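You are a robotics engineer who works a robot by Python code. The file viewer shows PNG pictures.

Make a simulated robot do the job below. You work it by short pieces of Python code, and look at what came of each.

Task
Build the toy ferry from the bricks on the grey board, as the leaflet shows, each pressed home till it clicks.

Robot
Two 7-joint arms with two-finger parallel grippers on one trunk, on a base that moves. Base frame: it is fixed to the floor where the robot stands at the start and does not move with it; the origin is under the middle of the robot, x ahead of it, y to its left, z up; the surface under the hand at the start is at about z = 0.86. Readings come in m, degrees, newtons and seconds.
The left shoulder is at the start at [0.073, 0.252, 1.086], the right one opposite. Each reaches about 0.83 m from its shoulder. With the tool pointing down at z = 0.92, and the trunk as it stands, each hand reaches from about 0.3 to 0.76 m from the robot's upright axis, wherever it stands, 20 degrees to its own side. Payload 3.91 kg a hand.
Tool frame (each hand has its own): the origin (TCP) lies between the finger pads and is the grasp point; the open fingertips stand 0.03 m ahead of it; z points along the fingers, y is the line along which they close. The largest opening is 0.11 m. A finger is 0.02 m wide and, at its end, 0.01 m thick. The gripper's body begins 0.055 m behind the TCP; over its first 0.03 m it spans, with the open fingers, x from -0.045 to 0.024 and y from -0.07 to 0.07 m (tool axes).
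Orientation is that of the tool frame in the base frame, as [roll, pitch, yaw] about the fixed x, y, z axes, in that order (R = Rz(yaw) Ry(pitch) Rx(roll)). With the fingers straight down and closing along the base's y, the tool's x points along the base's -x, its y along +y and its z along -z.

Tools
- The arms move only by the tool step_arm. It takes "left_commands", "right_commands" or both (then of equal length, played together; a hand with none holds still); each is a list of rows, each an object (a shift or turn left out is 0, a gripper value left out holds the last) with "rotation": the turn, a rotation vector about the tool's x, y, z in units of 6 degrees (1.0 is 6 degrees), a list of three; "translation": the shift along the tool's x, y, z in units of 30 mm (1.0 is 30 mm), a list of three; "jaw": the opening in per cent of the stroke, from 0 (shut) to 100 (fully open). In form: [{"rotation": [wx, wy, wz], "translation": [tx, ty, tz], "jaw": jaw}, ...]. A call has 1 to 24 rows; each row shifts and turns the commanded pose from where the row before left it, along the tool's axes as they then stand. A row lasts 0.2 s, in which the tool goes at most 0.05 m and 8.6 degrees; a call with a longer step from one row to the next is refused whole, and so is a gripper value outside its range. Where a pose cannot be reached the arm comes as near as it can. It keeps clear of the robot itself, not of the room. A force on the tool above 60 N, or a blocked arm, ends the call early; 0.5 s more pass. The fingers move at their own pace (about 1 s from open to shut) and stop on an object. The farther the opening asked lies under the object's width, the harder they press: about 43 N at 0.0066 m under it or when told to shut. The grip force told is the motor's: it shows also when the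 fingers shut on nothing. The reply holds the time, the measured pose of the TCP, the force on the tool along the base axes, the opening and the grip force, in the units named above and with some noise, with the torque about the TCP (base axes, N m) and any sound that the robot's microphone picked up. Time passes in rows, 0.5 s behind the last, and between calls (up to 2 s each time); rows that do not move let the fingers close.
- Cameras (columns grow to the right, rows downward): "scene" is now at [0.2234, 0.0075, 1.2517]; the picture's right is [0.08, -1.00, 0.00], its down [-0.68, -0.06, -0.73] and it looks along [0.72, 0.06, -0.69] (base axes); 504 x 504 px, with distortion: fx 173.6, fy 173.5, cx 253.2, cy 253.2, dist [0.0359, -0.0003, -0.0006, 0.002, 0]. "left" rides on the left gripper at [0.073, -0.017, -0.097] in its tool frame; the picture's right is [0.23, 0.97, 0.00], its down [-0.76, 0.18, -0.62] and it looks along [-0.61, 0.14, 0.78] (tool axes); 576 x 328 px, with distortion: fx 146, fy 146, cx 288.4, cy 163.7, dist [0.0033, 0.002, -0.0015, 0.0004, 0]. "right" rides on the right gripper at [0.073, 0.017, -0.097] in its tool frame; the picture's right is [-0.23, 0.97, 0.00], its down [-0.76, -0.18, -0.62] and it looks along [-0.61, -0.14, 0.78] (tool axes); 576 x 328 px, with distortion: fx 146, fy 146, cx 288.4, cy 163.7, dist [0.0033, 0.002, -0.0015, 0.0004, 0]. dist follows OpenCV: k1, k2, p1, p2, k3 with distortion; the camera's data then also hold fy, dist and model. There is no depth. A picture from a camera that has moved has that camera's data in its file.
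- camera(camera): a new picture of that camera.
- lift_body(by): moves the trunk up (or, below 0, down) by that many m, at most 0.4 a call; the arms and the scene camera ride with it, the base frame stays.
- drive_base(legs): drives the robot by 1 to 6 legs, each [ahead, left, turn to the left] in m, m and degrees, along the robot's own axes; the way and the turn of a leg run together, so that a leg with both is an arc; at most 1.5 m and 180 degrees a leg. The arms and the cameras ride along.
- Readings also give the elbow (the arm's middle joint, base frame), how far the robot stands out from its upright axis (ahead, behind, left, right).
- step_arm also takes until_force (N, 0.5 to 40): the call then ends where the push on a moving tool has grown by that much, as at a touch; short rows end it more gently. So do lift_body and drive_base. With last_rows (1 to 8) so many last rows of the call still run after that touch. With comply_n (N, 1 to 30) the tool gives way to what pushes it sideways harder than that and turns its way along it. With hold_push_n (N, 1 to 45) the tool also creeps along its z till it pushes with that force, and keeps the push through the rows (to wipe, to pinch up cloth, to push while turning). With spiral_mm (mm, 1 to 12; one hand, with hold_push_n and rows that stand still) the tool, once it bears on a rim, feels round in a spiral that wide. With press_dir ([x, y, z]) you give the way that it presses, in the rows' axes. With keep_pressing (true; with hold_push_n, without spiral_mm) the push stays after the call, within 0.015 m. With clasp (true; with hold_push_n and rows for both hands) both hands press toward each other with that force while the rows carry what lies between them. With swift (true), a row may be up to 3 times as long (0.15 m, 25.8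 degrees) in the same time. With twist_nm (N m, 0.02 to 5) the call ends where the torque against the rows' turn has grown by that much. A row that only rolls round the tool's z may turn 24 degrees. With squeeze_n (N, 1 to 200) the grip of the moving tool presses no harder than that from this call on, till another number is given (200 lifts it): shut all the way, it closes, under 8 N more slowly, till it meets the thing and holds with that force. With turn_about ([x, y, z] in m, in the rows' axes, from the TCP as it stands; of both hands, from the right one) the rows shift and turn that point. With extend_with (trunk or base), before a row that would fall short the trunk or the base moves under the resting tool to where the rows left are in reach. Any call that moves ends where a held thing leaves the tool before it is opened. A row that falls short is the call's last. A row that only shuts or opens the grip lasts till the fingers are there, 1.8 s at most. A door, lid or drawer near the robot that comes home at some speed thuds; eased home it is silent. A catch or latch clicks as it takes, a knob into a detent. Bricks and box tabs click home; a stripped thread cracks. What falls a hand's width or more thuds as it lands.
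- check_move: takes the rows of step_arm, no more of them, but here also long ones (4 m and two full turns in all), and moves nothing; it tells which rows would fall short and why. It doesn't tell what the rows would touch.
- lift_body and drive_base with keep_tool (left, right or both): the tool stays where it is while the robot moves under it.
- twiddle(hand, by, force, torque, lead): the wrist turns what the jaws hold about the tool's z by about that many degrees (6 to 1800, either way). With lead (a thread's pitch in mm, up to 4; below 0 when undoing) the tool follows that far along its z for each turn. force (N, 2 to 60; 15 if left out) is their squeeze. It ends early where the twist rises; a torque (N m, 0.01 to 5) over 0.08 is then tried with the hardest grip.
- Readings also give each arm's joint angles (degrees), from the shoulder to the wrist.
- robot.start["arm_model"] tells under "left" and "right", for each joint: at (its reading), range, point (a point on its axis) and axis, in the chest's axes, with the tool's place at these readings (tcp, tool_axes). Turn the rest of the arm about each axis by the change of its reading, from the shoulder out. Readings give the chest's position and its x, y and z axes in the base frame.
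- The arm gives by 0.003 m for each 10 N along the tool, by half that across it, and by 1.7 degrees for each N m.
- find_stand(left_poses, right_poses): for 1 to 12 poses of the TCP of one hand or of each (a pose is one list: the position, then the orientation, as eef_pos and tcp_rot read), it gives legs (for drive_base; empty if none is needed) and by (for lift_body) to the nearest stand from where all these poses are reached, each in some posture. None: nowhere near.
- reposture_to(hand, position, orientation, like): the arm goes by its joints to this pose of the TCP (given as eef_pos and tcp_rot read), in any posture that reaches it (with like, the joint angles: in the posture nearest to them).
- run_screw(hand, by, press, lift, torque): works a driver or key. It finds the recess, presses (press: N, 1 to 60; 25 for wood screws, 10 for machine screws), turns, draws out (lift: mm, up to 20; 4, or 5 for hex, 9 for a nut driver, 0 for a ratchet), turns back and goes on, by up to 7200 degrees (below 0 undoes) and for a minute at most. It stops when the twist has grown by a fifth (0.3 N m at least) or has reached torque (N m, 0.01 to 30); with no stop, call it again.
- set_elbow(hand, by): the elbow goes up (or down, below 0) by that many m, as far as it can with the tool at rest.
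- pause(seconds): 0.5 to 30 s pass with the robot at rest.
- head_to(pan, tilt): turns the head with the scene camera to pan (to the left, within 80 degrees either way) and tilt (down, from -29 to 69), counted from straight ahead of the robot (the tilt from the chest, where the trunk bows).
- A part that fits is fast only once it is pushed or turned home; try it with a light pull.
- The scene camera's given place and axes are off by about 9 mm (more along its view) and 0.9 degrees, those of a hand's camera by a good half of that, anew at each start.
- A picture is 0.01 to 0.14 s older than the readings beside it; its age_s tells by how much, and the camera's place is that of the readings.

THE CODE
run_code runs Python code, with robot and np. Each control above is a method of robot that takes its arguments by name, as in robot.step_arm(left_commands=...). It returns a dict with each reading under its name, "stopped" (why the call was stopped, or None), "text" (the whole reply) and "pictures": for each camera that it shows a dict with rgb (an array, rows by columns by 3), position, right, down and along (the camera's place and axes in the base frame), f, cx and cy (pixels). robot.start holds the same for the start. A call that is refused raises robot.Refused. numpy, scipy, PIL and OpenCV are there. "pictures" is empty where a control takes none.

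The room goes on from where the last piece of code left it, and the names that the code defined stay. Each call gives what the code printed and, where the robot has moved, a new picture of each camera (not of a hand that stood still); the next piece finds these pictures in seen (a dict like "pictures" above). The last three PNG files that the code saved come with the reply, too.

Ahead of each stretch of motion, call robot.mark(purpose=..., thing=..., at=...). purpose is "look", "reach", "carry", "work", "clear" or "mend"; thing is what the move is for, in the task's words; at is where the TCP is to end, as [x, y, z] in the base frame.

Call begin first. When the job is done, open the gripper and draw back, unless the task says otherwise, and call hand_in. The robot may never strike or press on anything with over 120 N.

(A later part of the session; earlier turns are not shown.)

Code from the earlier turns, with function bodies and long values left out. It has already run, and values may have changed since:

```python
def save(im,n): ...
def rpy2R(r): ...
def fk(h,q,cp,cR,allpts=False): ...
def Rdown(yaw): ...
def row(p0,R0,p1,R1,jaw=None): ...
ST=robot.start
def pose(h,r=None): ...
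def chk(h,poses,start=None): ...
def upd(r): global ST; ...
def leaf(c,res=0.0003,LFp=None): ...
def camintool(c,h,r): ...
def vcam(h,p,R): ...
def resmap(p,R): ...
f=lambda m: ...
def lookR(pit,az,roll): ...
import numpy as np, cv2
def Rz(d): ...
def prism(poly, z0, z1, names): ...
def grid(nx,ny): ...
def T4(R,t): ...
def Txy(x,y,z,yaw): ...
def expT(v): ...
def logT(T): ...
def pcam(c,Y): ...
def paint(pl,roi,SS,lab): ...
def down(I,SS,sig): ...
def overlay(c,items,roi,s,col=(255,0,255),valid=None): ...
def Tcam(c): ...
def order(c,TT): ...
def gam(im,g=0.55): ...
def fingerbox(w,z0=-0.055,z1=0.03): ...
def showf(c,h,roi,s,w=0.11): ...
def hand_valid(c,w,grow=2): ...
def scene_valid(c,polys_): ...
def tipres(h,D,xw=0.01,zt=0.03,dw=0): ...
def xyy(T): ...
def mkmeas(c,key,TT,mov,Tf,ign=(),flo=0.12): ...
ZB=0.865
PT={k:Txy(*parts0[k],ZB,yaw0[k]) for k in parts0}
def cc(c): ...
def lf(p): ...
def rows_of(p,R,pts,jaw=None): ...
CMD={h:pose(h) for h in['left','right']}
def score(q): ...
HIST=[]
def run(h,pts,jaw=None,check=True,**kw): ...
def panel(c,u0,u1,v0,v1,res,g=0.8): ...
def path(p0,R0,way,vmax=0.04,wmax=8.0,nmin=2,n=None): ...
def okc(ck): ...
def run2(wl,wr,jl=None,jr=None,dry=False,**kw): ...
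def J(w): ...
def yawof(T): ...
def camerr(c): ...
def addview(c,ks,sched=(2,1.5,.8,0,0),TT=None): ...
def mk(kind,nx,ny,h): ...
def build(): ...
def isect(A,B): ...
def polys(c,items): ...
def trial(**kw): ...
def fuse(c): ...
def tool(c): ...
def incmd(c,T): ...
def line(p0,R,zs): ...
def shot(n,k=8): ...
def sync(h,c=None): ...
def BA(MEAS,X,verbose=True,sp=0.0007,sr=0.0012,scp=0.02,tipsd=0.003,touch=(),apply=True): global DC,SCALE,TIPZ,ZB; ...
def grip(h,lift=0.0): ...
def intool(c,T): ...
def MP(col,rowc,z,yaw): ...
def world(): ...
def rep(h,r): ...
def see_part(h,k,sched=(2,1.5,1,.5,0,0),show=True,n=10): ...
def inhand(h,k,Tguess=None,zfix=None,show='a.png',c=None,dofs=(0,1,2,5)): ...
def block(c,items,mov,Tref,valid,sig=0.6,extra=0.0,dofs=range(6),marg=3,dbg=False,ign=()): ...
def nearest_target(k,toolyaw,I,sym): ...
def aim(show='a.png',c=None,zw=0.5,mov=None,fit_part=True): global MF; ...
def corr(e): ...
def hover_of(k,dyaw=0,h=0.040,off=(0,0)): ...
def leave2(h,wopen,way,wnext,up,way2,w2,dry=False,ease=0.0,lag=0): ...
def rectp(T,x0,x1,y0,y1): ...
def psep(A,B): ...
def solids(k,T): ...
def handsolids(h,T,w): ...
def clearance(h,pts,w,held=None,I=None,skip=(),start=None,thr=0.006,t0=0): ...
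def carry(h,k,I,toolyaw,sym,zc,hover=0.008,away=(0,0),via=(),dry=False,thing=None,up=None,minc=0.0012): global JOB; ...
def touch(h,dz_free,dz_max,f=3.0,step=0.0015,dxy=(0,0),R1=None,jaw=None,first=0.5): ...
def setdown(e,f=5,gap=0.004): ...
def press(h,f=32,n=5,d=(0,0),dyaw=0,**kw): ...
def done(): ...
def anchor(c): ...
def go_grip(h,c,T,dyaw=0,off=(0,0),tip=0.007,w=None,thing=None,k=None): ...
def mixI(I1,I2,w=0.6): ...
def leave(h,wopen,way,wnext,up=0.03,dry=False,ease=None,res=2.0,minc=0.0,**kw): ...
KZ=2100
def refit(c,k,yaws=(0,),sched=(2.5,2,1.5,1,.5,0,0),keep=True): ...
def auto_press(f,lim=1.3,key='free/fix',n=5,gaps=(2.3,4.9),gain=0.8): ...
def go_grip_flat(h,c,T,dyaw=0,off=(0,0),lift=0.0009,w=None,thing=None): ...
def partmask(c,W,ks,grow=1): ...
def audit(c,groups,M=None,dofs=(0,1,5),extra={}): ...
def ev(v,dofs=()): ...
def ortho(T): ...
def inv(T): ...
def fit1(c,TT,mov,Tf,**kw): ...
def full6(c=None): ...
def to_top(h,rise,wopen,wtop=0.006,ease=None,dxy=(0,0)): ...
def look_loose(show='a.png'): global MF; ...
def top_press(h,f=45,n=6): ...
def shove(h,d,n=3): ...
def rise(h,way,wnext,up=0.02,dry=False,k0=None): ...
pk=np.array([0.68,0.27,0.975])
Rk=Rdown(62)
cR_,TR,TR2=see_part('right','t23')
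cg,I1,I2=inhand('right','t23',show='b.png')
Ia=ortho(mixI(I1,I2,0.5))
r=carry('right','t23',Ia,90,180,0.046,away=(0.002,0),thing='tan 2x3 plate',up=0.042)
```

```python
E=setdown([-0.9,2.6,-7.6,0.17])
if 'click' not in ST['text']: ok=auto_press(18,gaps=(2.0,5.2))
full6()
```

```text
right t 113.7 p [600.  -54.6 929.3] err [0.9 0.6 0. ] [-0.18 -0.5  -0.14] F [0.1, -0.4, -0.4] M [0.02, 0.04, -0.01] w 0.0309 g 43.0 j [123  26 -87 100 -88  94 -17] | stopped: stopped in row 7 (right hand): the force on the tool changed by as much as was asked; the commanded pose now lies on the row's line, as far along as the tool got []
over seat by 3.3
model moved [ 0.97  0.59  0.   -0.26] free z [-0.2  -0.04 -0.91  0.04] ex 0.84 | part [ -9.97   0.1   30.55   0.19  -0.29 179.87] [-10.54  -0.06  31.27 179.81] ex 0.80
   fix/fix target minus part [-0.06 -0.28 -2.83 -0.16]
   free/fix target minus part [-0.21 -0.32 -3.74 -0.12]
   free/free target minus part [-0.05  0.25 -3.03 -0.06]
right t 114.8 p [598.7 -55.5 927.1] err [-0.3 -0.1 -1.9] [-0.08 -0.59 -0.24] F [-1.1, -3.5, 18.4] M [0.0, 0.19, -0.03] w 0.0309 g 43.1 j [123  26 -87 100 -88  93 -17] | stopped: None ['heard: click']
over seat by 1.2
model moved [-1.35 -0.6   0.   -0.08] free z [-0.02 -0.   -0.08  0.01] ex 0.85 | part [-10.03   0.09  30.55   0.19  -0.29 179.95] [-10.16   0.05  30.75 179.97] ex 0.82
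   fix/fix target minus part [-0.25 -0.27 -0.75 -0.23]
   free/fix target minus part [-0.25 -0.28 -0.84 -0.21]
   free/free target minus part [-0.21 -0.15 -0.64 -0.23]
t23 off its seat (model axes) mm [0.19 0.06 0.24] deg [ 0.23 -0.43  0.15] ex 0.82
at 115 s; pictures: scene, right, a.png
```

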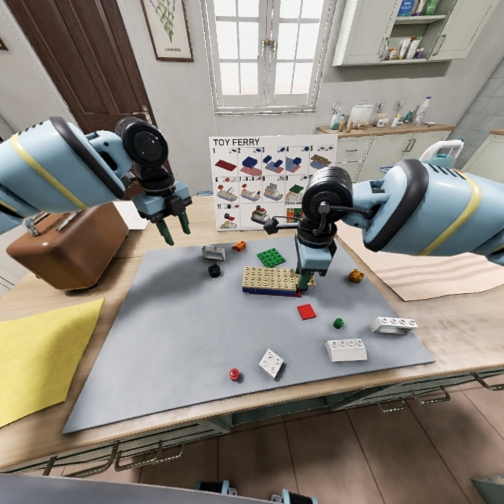

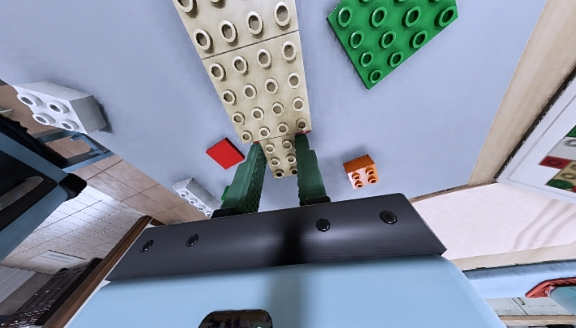

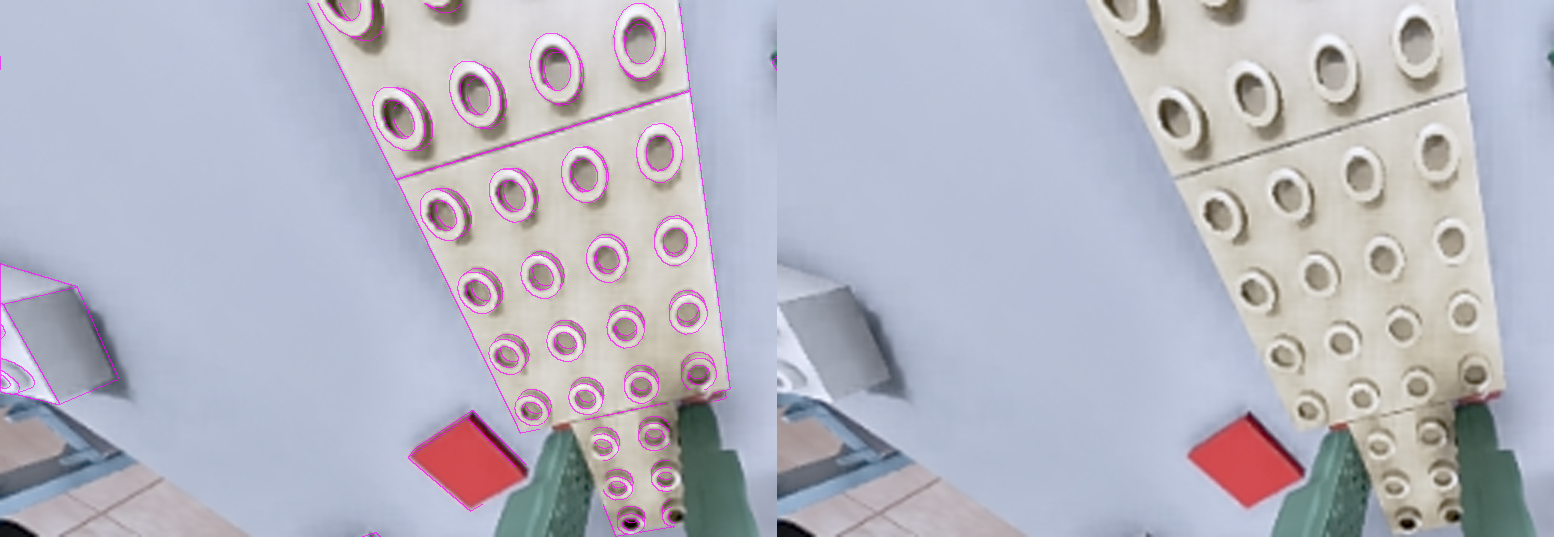

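```python
done()
hv=hover_of('o22',90,off=(0,-0.003))
robot.mark(purpose='reach',thing='orange 2x2 brick',at=hv[0].tolist())
r=leave('right',0.044,[hv],0.046,up=0.020)
cR_,TR,TR2=see_part('right','o22')
```

```text
5 rows; near: {('tip', 'bB'): (np.float64(3.8), 0), ('tip', 'tB'): (np.float64(3.5), 0), ('tip', 't23'): (np.float64(4.5), 1)}
right t 117.1 p [ 687.3 -126.9  939.8] err [ 1.  -0.3  0.2] [ 0.03 -0.1   0.37] F [-0.3, 1.3, 0.3] M [0.0, 0.02, 0.05] w 0.0458 g 0.2 j [123  28 -86  82 -89  96 -53] | stopped: None []
o22 moved [ 0.8 -0.3  0.   0.1] free z [-0.  -0.5 -1.1  0. ] rms 7.4 7.4 in tool [  3.61  -0.25  70.12   0.03   0.21 -90.22] cmd err [ 0.9 -0.9  0.6]
at 117 s; pictures: scene, right, a.png
```

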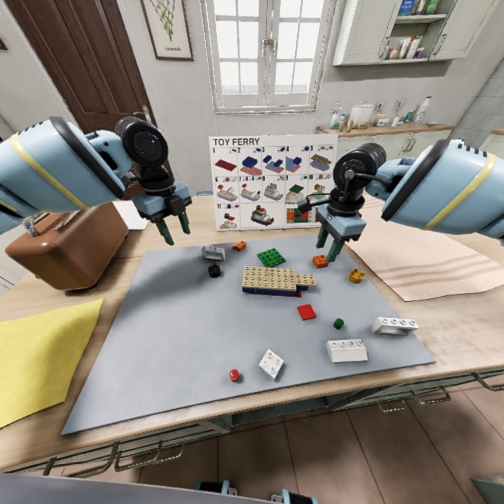

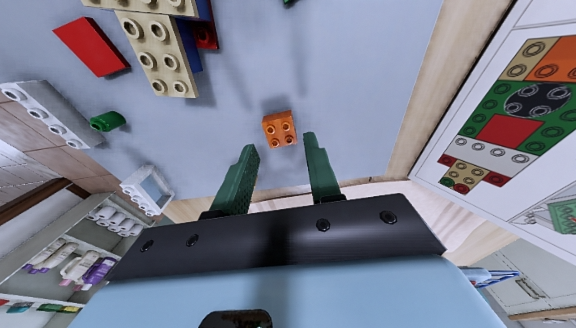

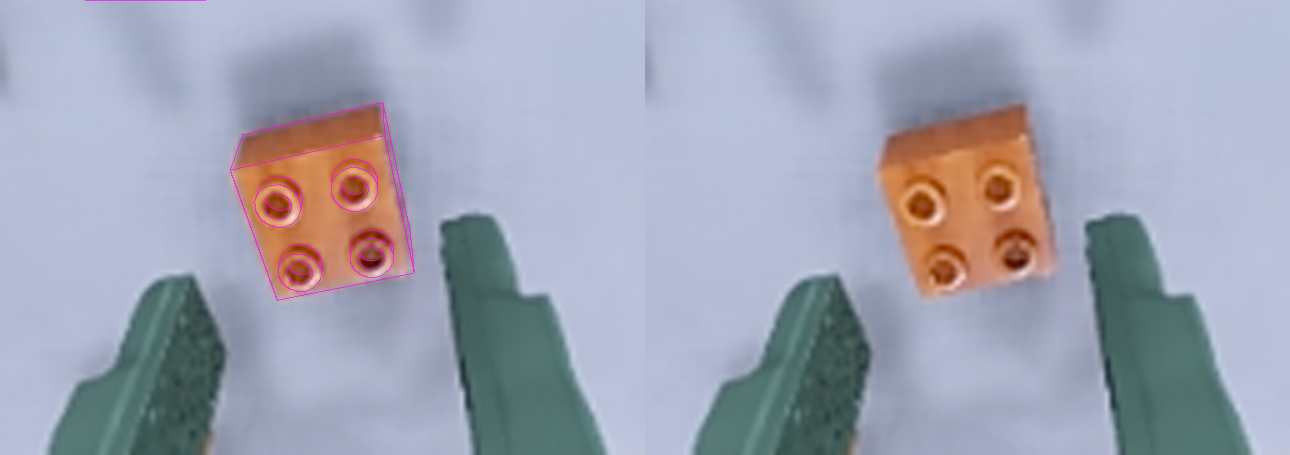

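```python
refit(cR_,'gr'); refit(cR_,'ws'); refit(cR_,'wB')
r=go_grip('right',cR_,TR,90,off=(0,-0.003),tip=0.008,thing='orange 2x2 brick')
cg,I1,I2=inhand('right','o22',show=None); anchor(cg)
assert 0.028<r['right_grip_width']<0.033
Ia=ortho(mixI(I1,I2,0.4))
r=carry('right','o22',Ia,90,90,0.052,thing='orange 2x2 brick',up=0.048)
E=aim()
```

```text
gr [(np.float64(0.84), [504.6, -125.7, 31.9])]
ws [(np.float64(0.83), [453.8, -126.0, -171.5])]
wB [(np.float64(0.53), [501.8, -227.0, 91.5])]
4 rows; near: {}
right t 118.7 p [ 686.7 -128.4  908. ] err [-0.4 -1.5  0.4] [ 0.06 -0.19 -0.45] F [-0.3, -0.3, -0.7] M [0.01, 0.01, 0.0] w 0.0304 g 42.9 j [120  29 -87  82 -91  93 -52] | stopped: None []
o22 z fixed [  2.96  -0.15  37.49   0.04   0.25 -90.04] rms 7.6 | free [  2.82  -0.2   37.73   0.04   0.25 -90.04] rms 7.6
10 rows; near: {('part', 'tA'): (np.float64(4.0), 9)}
right t 121.2 p [597.7  68.8 945.6] err [-0.7  1.5 -2. ] [-0.16  0.24  0.13] F [-0.4, 0.9, -0.2] M [0.01, -0.01, -0.01] w 0.0304 g 42.5 j [124   5 -86  83 -87  95 -12] | stopped: None []
model moved [0.54 0.53 0.   0.17] free z [-0.19 -0.48 -0.84  0.  ] ex 0.87 | part [  2.94  -0.08  37.59   0.04   0.24 -89.61] [  2.78  -0.15  37.83 -89.65] ex 0.80
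   fix/fix target minus part [ 1.21 -0.79 -6.32 -0.34]
   free/fix target minus part [ 1.01 -1.27 -7.16 -0.33]
   free/free target minus part [ 1.07 -1.11 -6.92 -0.29]
at 121 s; pictures: scene, right, a.png
```

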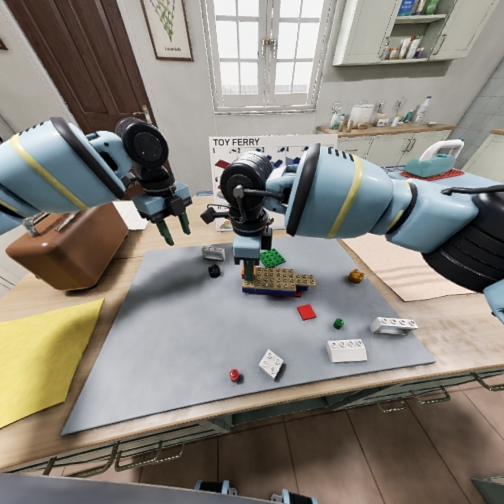

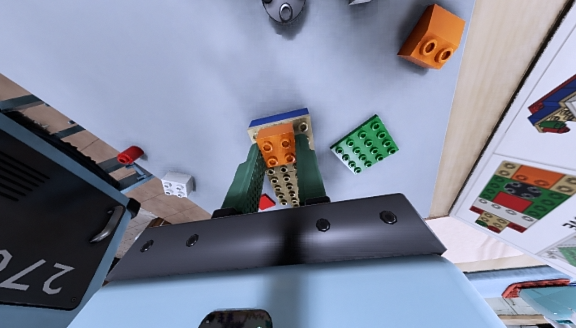

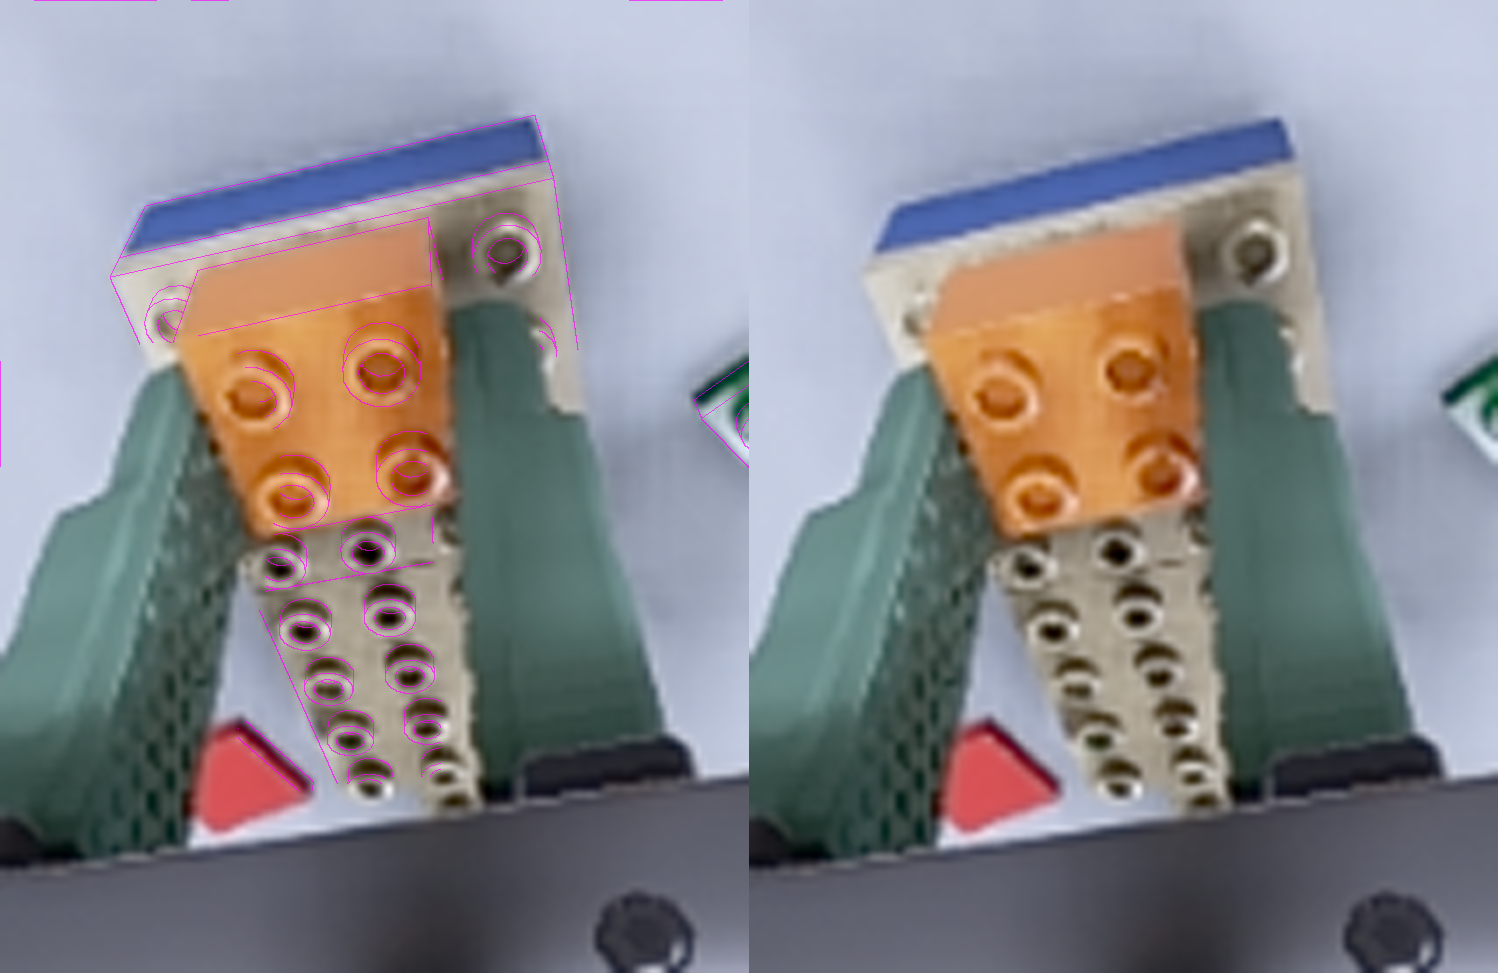

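```python
E=setdown([1.05,-1.1,-6.9,-0.15])
if 'click' not in ST['text']: ok=auto_press(18,gaps=(2.0,5.2))
full6()
```

```text
right t 123.0 p [599.1  68.8 943. ] err [-0.4  2.6  0. ] [-0.26  0.24  0.38] F [0.3, 0.1, 0.4] M [0.01, 0.01, -0.01] w 0.0304 g 43.1 j [124   6 -86  83 -87  95 -12] | stopped: stopped in row 7 (right hand): the force on the tool changed by as much as was asked; the commanded pose now lies on the row's line, as far along as the tool got []
over seat by 4.2
model moved [-0.03  0.2   0.   -0.03] free z [-0.01 -0.02 -0.03 -0.  ] ex 0.87 | part [  2.94  -0.08  37.59   0.04   0.24 -89.44] [  3.07  -0.03  37.38 -89.49] ex 0.80
   fix/fix target minus part [-0.18 -0.72 -3.61 -0.59]
   free/fix target minus part [-0.19 -0.74 -3.64 -0.59]
   free/free target minus part [-0.24 -0.86 -3.85 -0.55]
right t 124.2 p [599.   68.8 942.9] err [-0.3  3.2 -0.3] [-0.16  0.05  0.35] F [0.9, 1.5, 19.0] M [-0.13, 0.01, 0.02] w 0.0304 g 43.2 j [124   6 -86  83 -87  95 -12] | stopped: None []
over seat by 4.3
model moved [-0.03 -0.22  0.   -0.02] free z [-0.01 -0.02 -0.03  0.  ] ex 0.88 | part [  2.95  -0.07  37.59   0.04   0.24 -89.43] [  2.93  -0.08  37.61 -89.46] ex 0.79
   fix/fix target minus part [-0.27 -0.89 -3.78 -0.13]
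   free/fix target minus part [-0.28 -0.9  -3.8  -0.13]
   free/free target minus part [-0.27 -0.89 -3.78 -0.1 ]
o22 off its seat (model axes) mm [ 0.03 -0.16  3.08] deg [-0.6  -1.59  0.06] ex 0.80
at 124 s; pictures: scene, right, a.png
```

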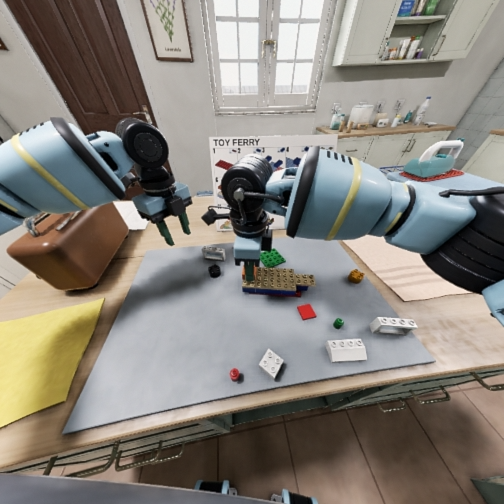

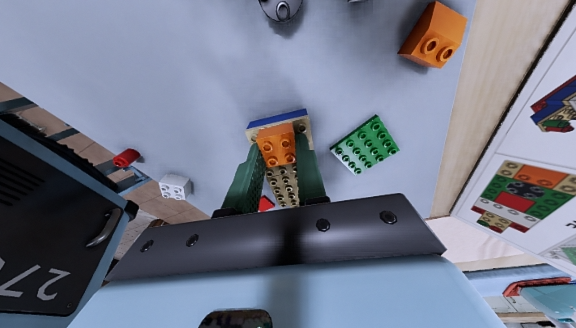

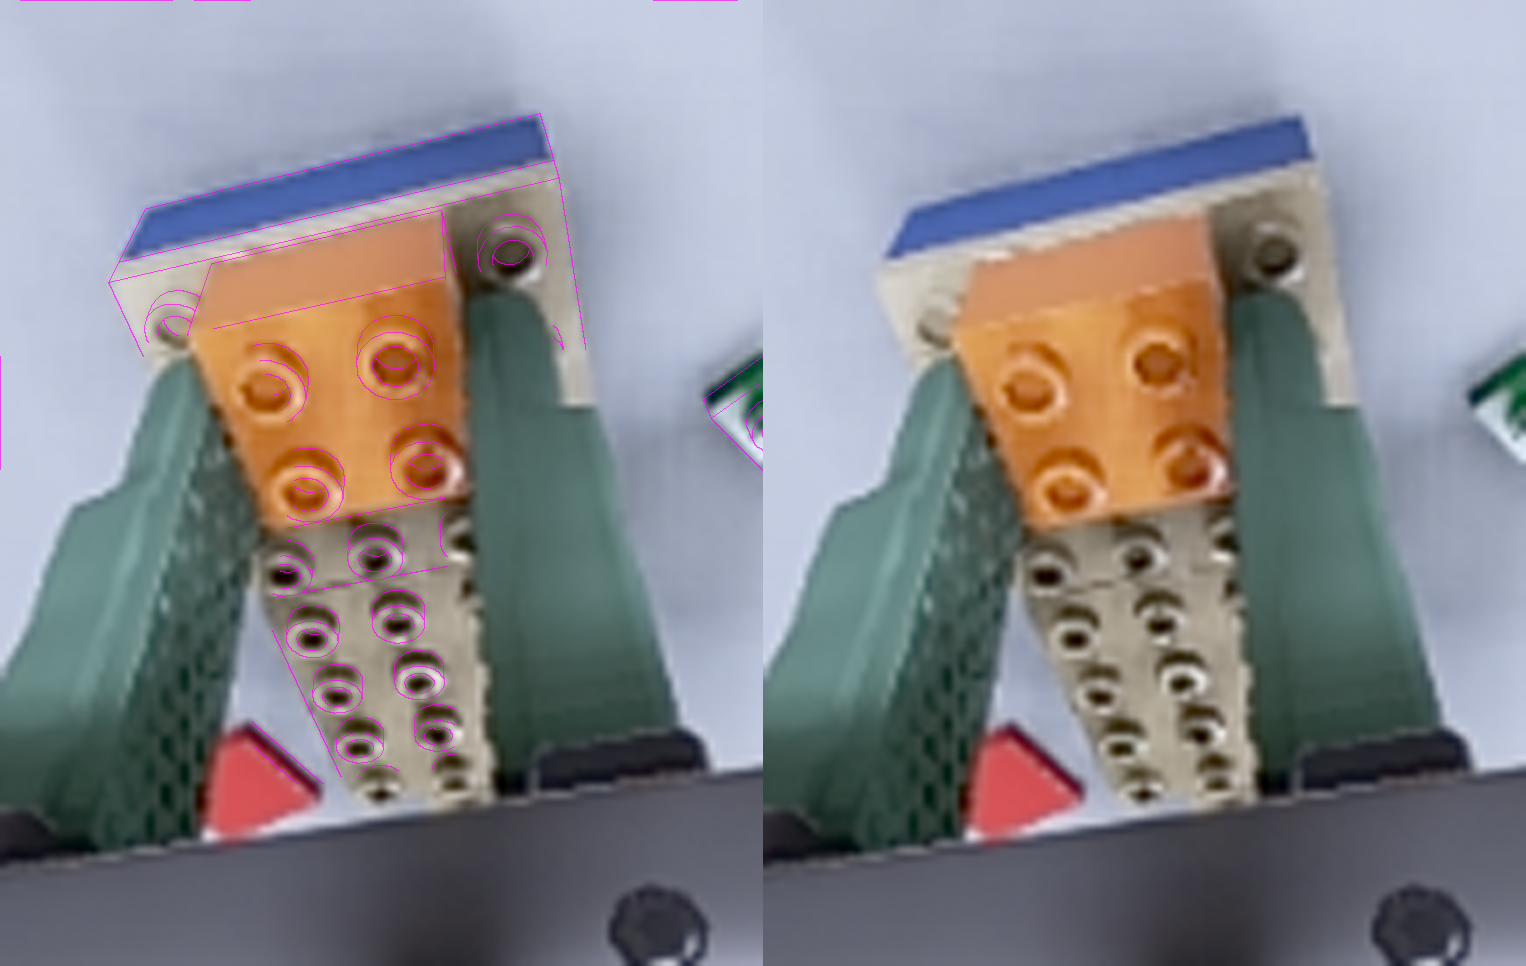

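```python
def unload(h,d=(0,0),dyaw=0,extra=0.0003):
    F=ST[h+'_ft_force'][2]; up=max(F,0)/KZ+extra; p,R=CMD[h]; R2=Rz(dyaw)@R; q=p+[d[0]/1e3,d[1]/1e3,0]
    rows=[{'translation':[0,0,-up*0.7/0.03]},row(p-[0,0,up*0.3],R,q,R2)] if up>0.002 else [row(p-[0,0,up],R,q,R2)]
    r=upd(robot.step_arm(**{h+'_commands':rows+[{'translation':[0,0,0]}]})); CMD[h]=(q,R2); HIST.append((h,r['text'])); rep(h,r); return aim()
robot.mark(purpose='mend',thing='orange 2x2 brick',at=[0.599,0.067,0.943])
E=unload('right',d=(-0.1,-0.4))
```

```text
right t 125.2 p [599.6  67.1 943.6] err [0.4 1.9 0.4] [-0.06  0.45  0.25] F [-0.1, -0.2, -1.2] M [0.02, -0.01, 0.01] w 0.0304 g 42.6 j [124   6 -86  84 -87  95 -12] | stopped: None []
model moved [-0.54 -1.51  0.   -0.44] free z [ 0.09  0.18  0.36 -0.03] ex 0.87 | part [  2.91  -0.08  37.59   0.04   0.24 -89.59] [  2.84  -0.11  37.69 -89.64] ex 0.80
   fix/fix target minus part [-0.33 -0.17 -3.55 -0.34]
   free/fix target minus part [-0.2   0.01 -3.19 -0.37]
   free/free target minus part [-0.17  0.08 -3.09 -0.32]
at 125 s; pictures: scene, a.png
```

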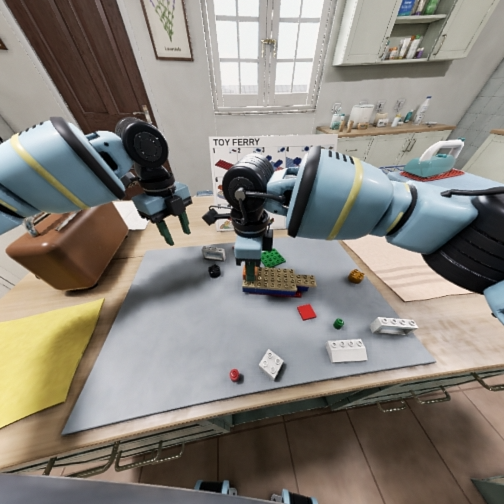

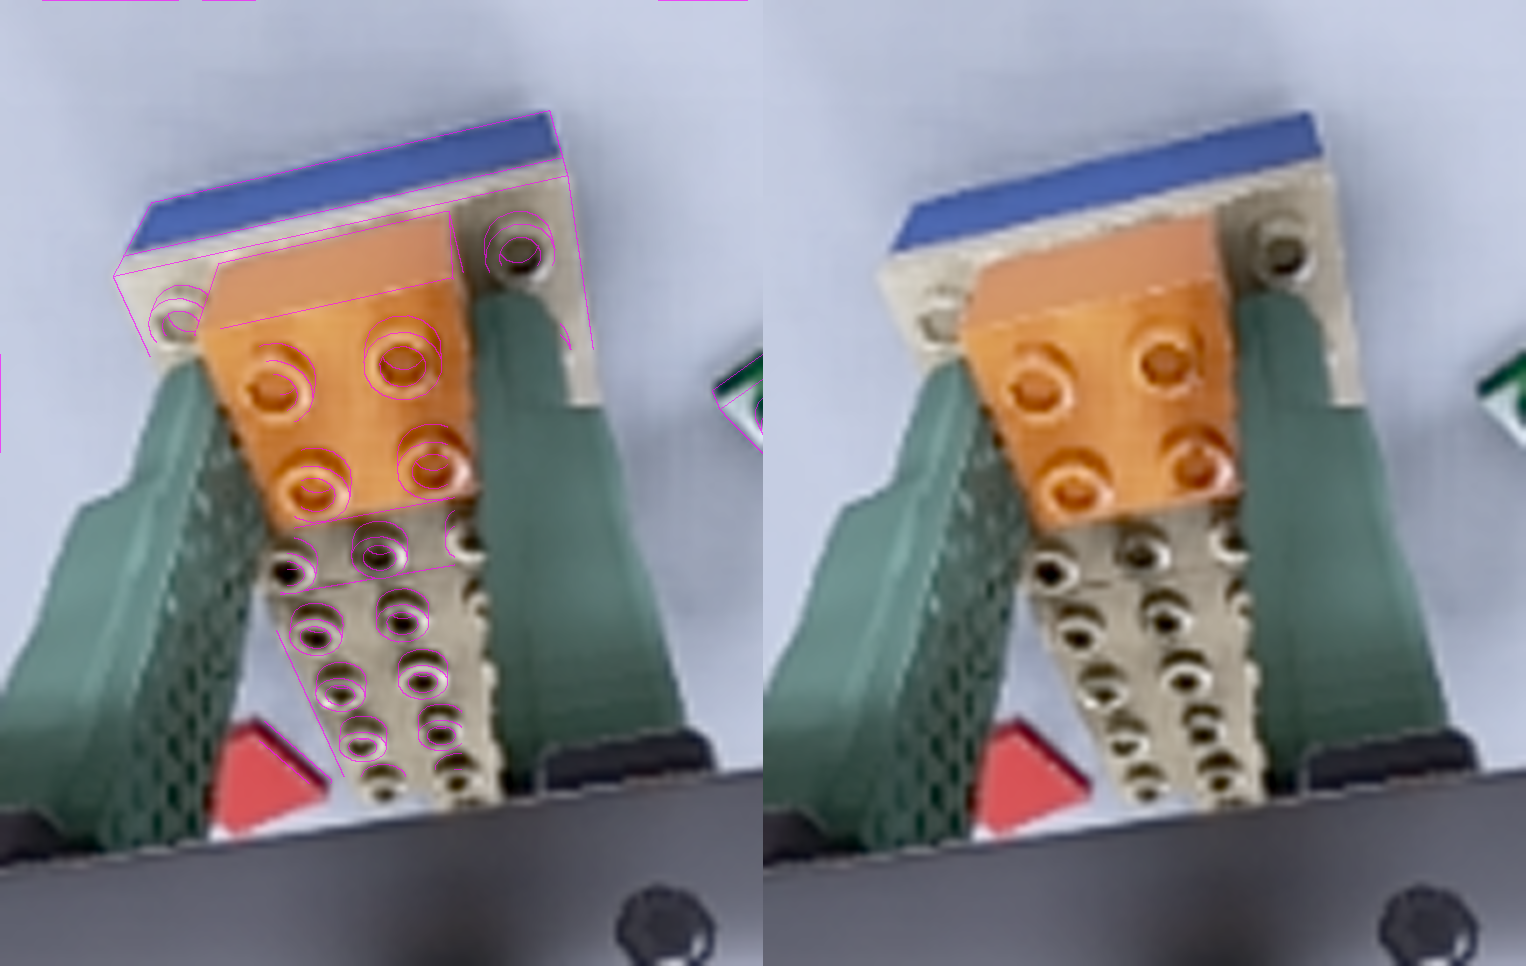

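```python
robot.mark(purpose='work',thing='orange 2x2 brick',at=[0.599,0.067,0.939])
ok=auto_press(20,gaps=(2.0,5.2)); full6()
```

```text
right t 126.4 p [599.   66.1 939.7] err [-0.1  0.9 -3.5] [0.14 0.04 0.15] F [0.1, -2.0, 20.2] M [-0.09, -0.03, 0.01] w 0.0304 g 42.7 j [124   6 -86  84 -88  94 -12] | stopped: None ['heard: click']
over seat by 0.0
model moved [-0.21  0.65  0.   -0.24] free z [-0.03 -0.08 -0.19  0.03] ex 0.89 | part [  2.94  -0.1   37.59   0.04   0.24 -89.51] [  3.3    0.04  37.01 -89.49] ex 0.84
   fix/fix target minus part [-0.    0.18  0.55 -0.26]
   free/fix target minus part [-0.07  0.1   0.36 -0.23]
   free/free target minus part [-0.21 -0.26 -0.22 -0.25]
o22 off its seat (model axes) mm [ 0.54 -0.14 -0.55] deg [-0.35 -1.01  0.17] ex 0.83
at 126 s; pictures: scene, right, a.png
```

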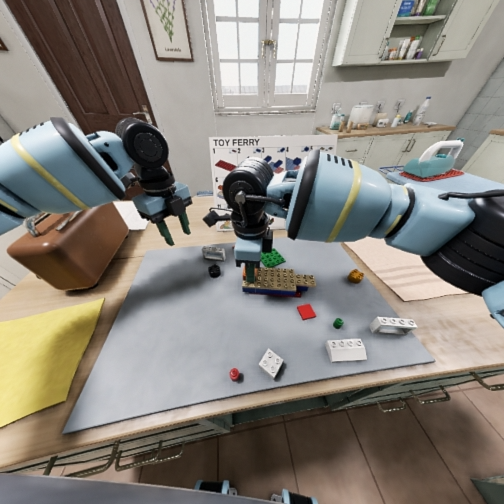

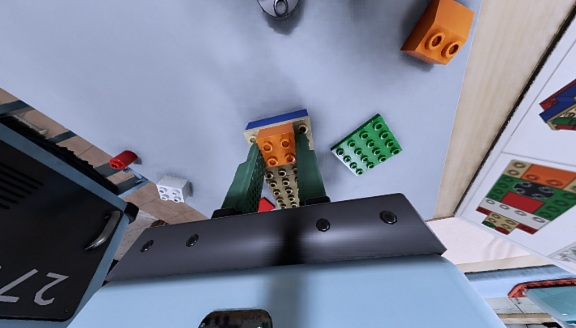

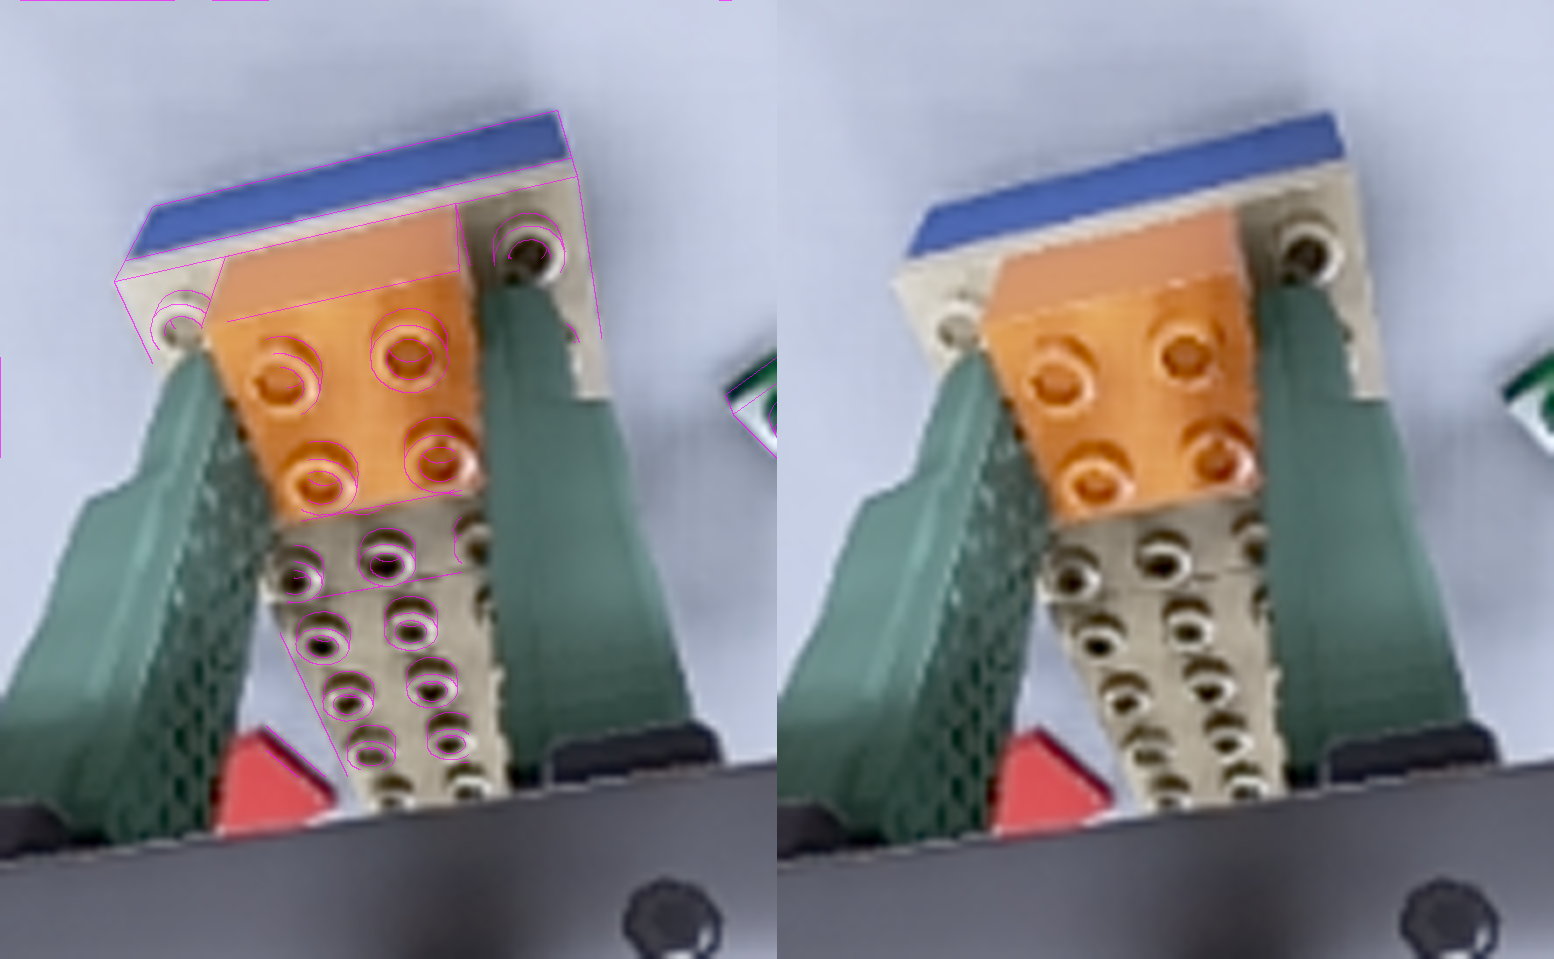

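```python
done()
hv=hover_of('ws',180)
robot.mark(purpose='reach',thing='white 2x4 slope',at=hv[0].tolist())
r=leave('right',0.044,[(hv[0]+[0.02,0.025,0.02],Rdown(20)),hv],0.080,up=0.026)
cR_,TR,TR2=see_part('right','ws')
```

```text
13 rows; near: {('tip', 'o22'): (np.float64(4.7), 1)}
right t 130.2 p [ 454.1 -124.1  941.5] err [0.3 1.9 1.9] [0.04 0.41 0.  ] F [-1.6, -0.4, -0.2] M [-0.04, -0.04, 0.03] w 0.0803 g 0.0 j [127  44 -85 135 -81  93  83] | stopped: None []
ws moved [0.2 0.8 0.  0.1] free z [ 0.3 -0.   0.7 -0.1] rms 5.7 5.6 in tool [   0.44    0.92   70.64    0.05    0.36 -179.79] cmd err [0.  1.6 1.1]
at 130 s; pictures: scene, right, a.png
```

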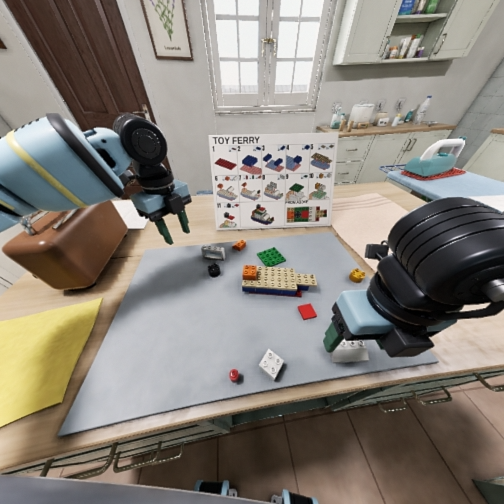

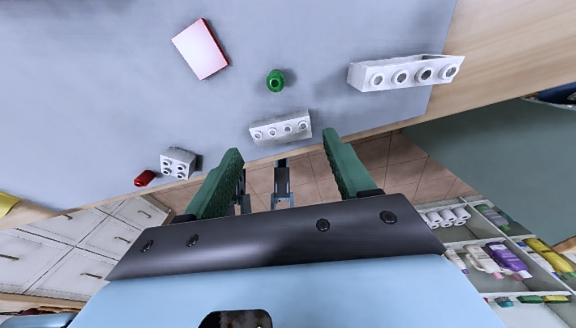

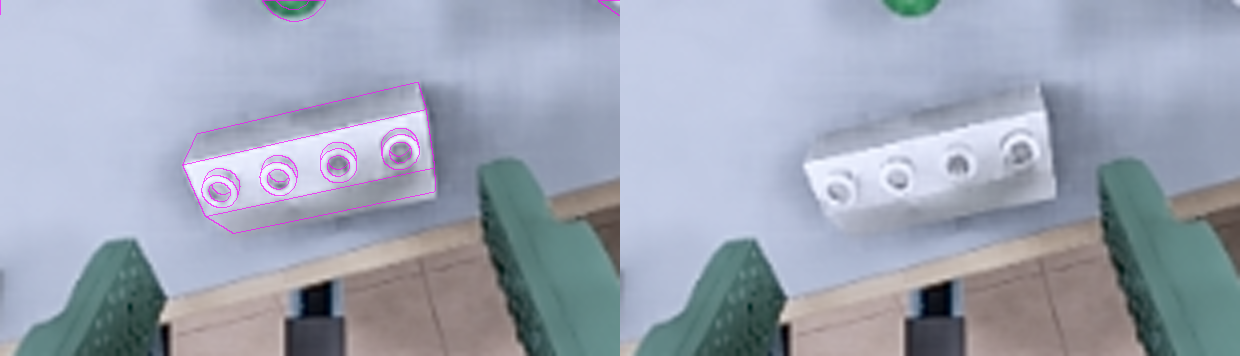

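```python
res=[]
for l in(0.0034,0.0048,0.006,0.0072):
    LIP=l; build(); W=world(); D,b=fit1(cR_,W,['ws'],W['ws'],sched=(.5,0,0,0)); D2,b2=fit1(JOB['c'],W,['os'],W['os'],sched=(1.5,1,.5,0,0)); res.append((b['ex']+b2['ex'],l)); print(l,b['ex'],b2['ex'])
LIP=max(res)[1]; build()
PT['wB']=Txy(0.498,-0.224,ZB,91.5); refit(cR_,'wB',sched=(3,2.5,2,1.5,1,.5,0,0,0)); refit(cR_,'gr'); refit(cR_,'rt')
save(np.vstack([overlay(cR_,order(cR_,world()),(330,40,480,110),9),overlay(cR_,[],(330,40,480,110),9)]),'c.png')
W=world(); D,b=fit1(cR_,W,['ws'],W['ws'],sched=(.5,0,0,0)); TR=D@W['ws']; PT['ws']=TR
r=go_grip('right',cR_,TR,180,off=(-0.002,0),tip=0.004,thing='white 2x4 slope')
cg,I1,I2=inhand('right','ws',show='b.png'); anchor(cg)
assert 0.060<r['right_grip_width']<0.065
Ia=ortho(mixI(I1,I2,0.4))
r=carry('right','ws',Ia,90,360,0.052,thing='white 2x4 slope',up=0.045)
E=aim()
```

```text
0.0034 0.7622486100683256 0.787213655949457
0.0048 0.7704269113440252 0.8377152636133627
0.006 0.7769242785675292 0.8628516856383883
0.0072 0.7770080316386286 0.8642478542706871
wB [(np.float64(0.28), [499.9, -224.7, 91.4])]
gr [(np.float64(0.86), [505.2, -125.1, 39.8])]
rt [(np.float64(0.9), [529.4, -64.7, 18.9])]
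4 rows; near: {}
right t 132.3 p [ 455.  -126.5  902.2] err [-1.  -1.6 -1.4] [-0.07 -0.21  0.25] F [0.5, 0.6, -0.4] M [0.0, 0.02, 0.03] w 0.0625 g 42.9 j [122  44 -89 136 -89  90  83] | stopped: None []
ws z fixed [  -0.11    0.69   32.69   -0.11   -0.13 -177.58] rms 6.5 | free [  -2.14    0.31   35.09   -0.11   -0.13 -177.7 ] rms 6.4
14 rows; near: {('part', 'tB'): (np.float64(4.0), 13), ('part', 't23'): (np.float64(4.0), 13)}
right t 135.5 p [597.9 -25.  943.1] err [ 0.2  0.3 -0.6] [-0.33  0.02  0.05] F [-0.1, -0.3, -0.5] M [-0.01, 0.01, 0.03] w 0.0625 g 42.9 j [123  21 -85  97 -87  96 -12] | stopped: None []
model moved [ 0.67 -0.71  0.   -0.08] free z [-0.05 -0.03 -0.19 -0.01] ex 0.77 | part [ -2.14  -0.09  33.64  -0.1   -0.13 180.  ] [ -2.11  -0.06  33.48 179.75] ex 0.87
   fix/fix target minus part [ 0.98  0.47 -7.95  2.31]
   free/fix target minus part [ 0.92  0.44 -8.14  2.3 ]
   free/free target minus part [ 0.89  0.41 -8.3   2.54]
at 136 s; pictures: scene, right, c.png, b.png, a.png
```

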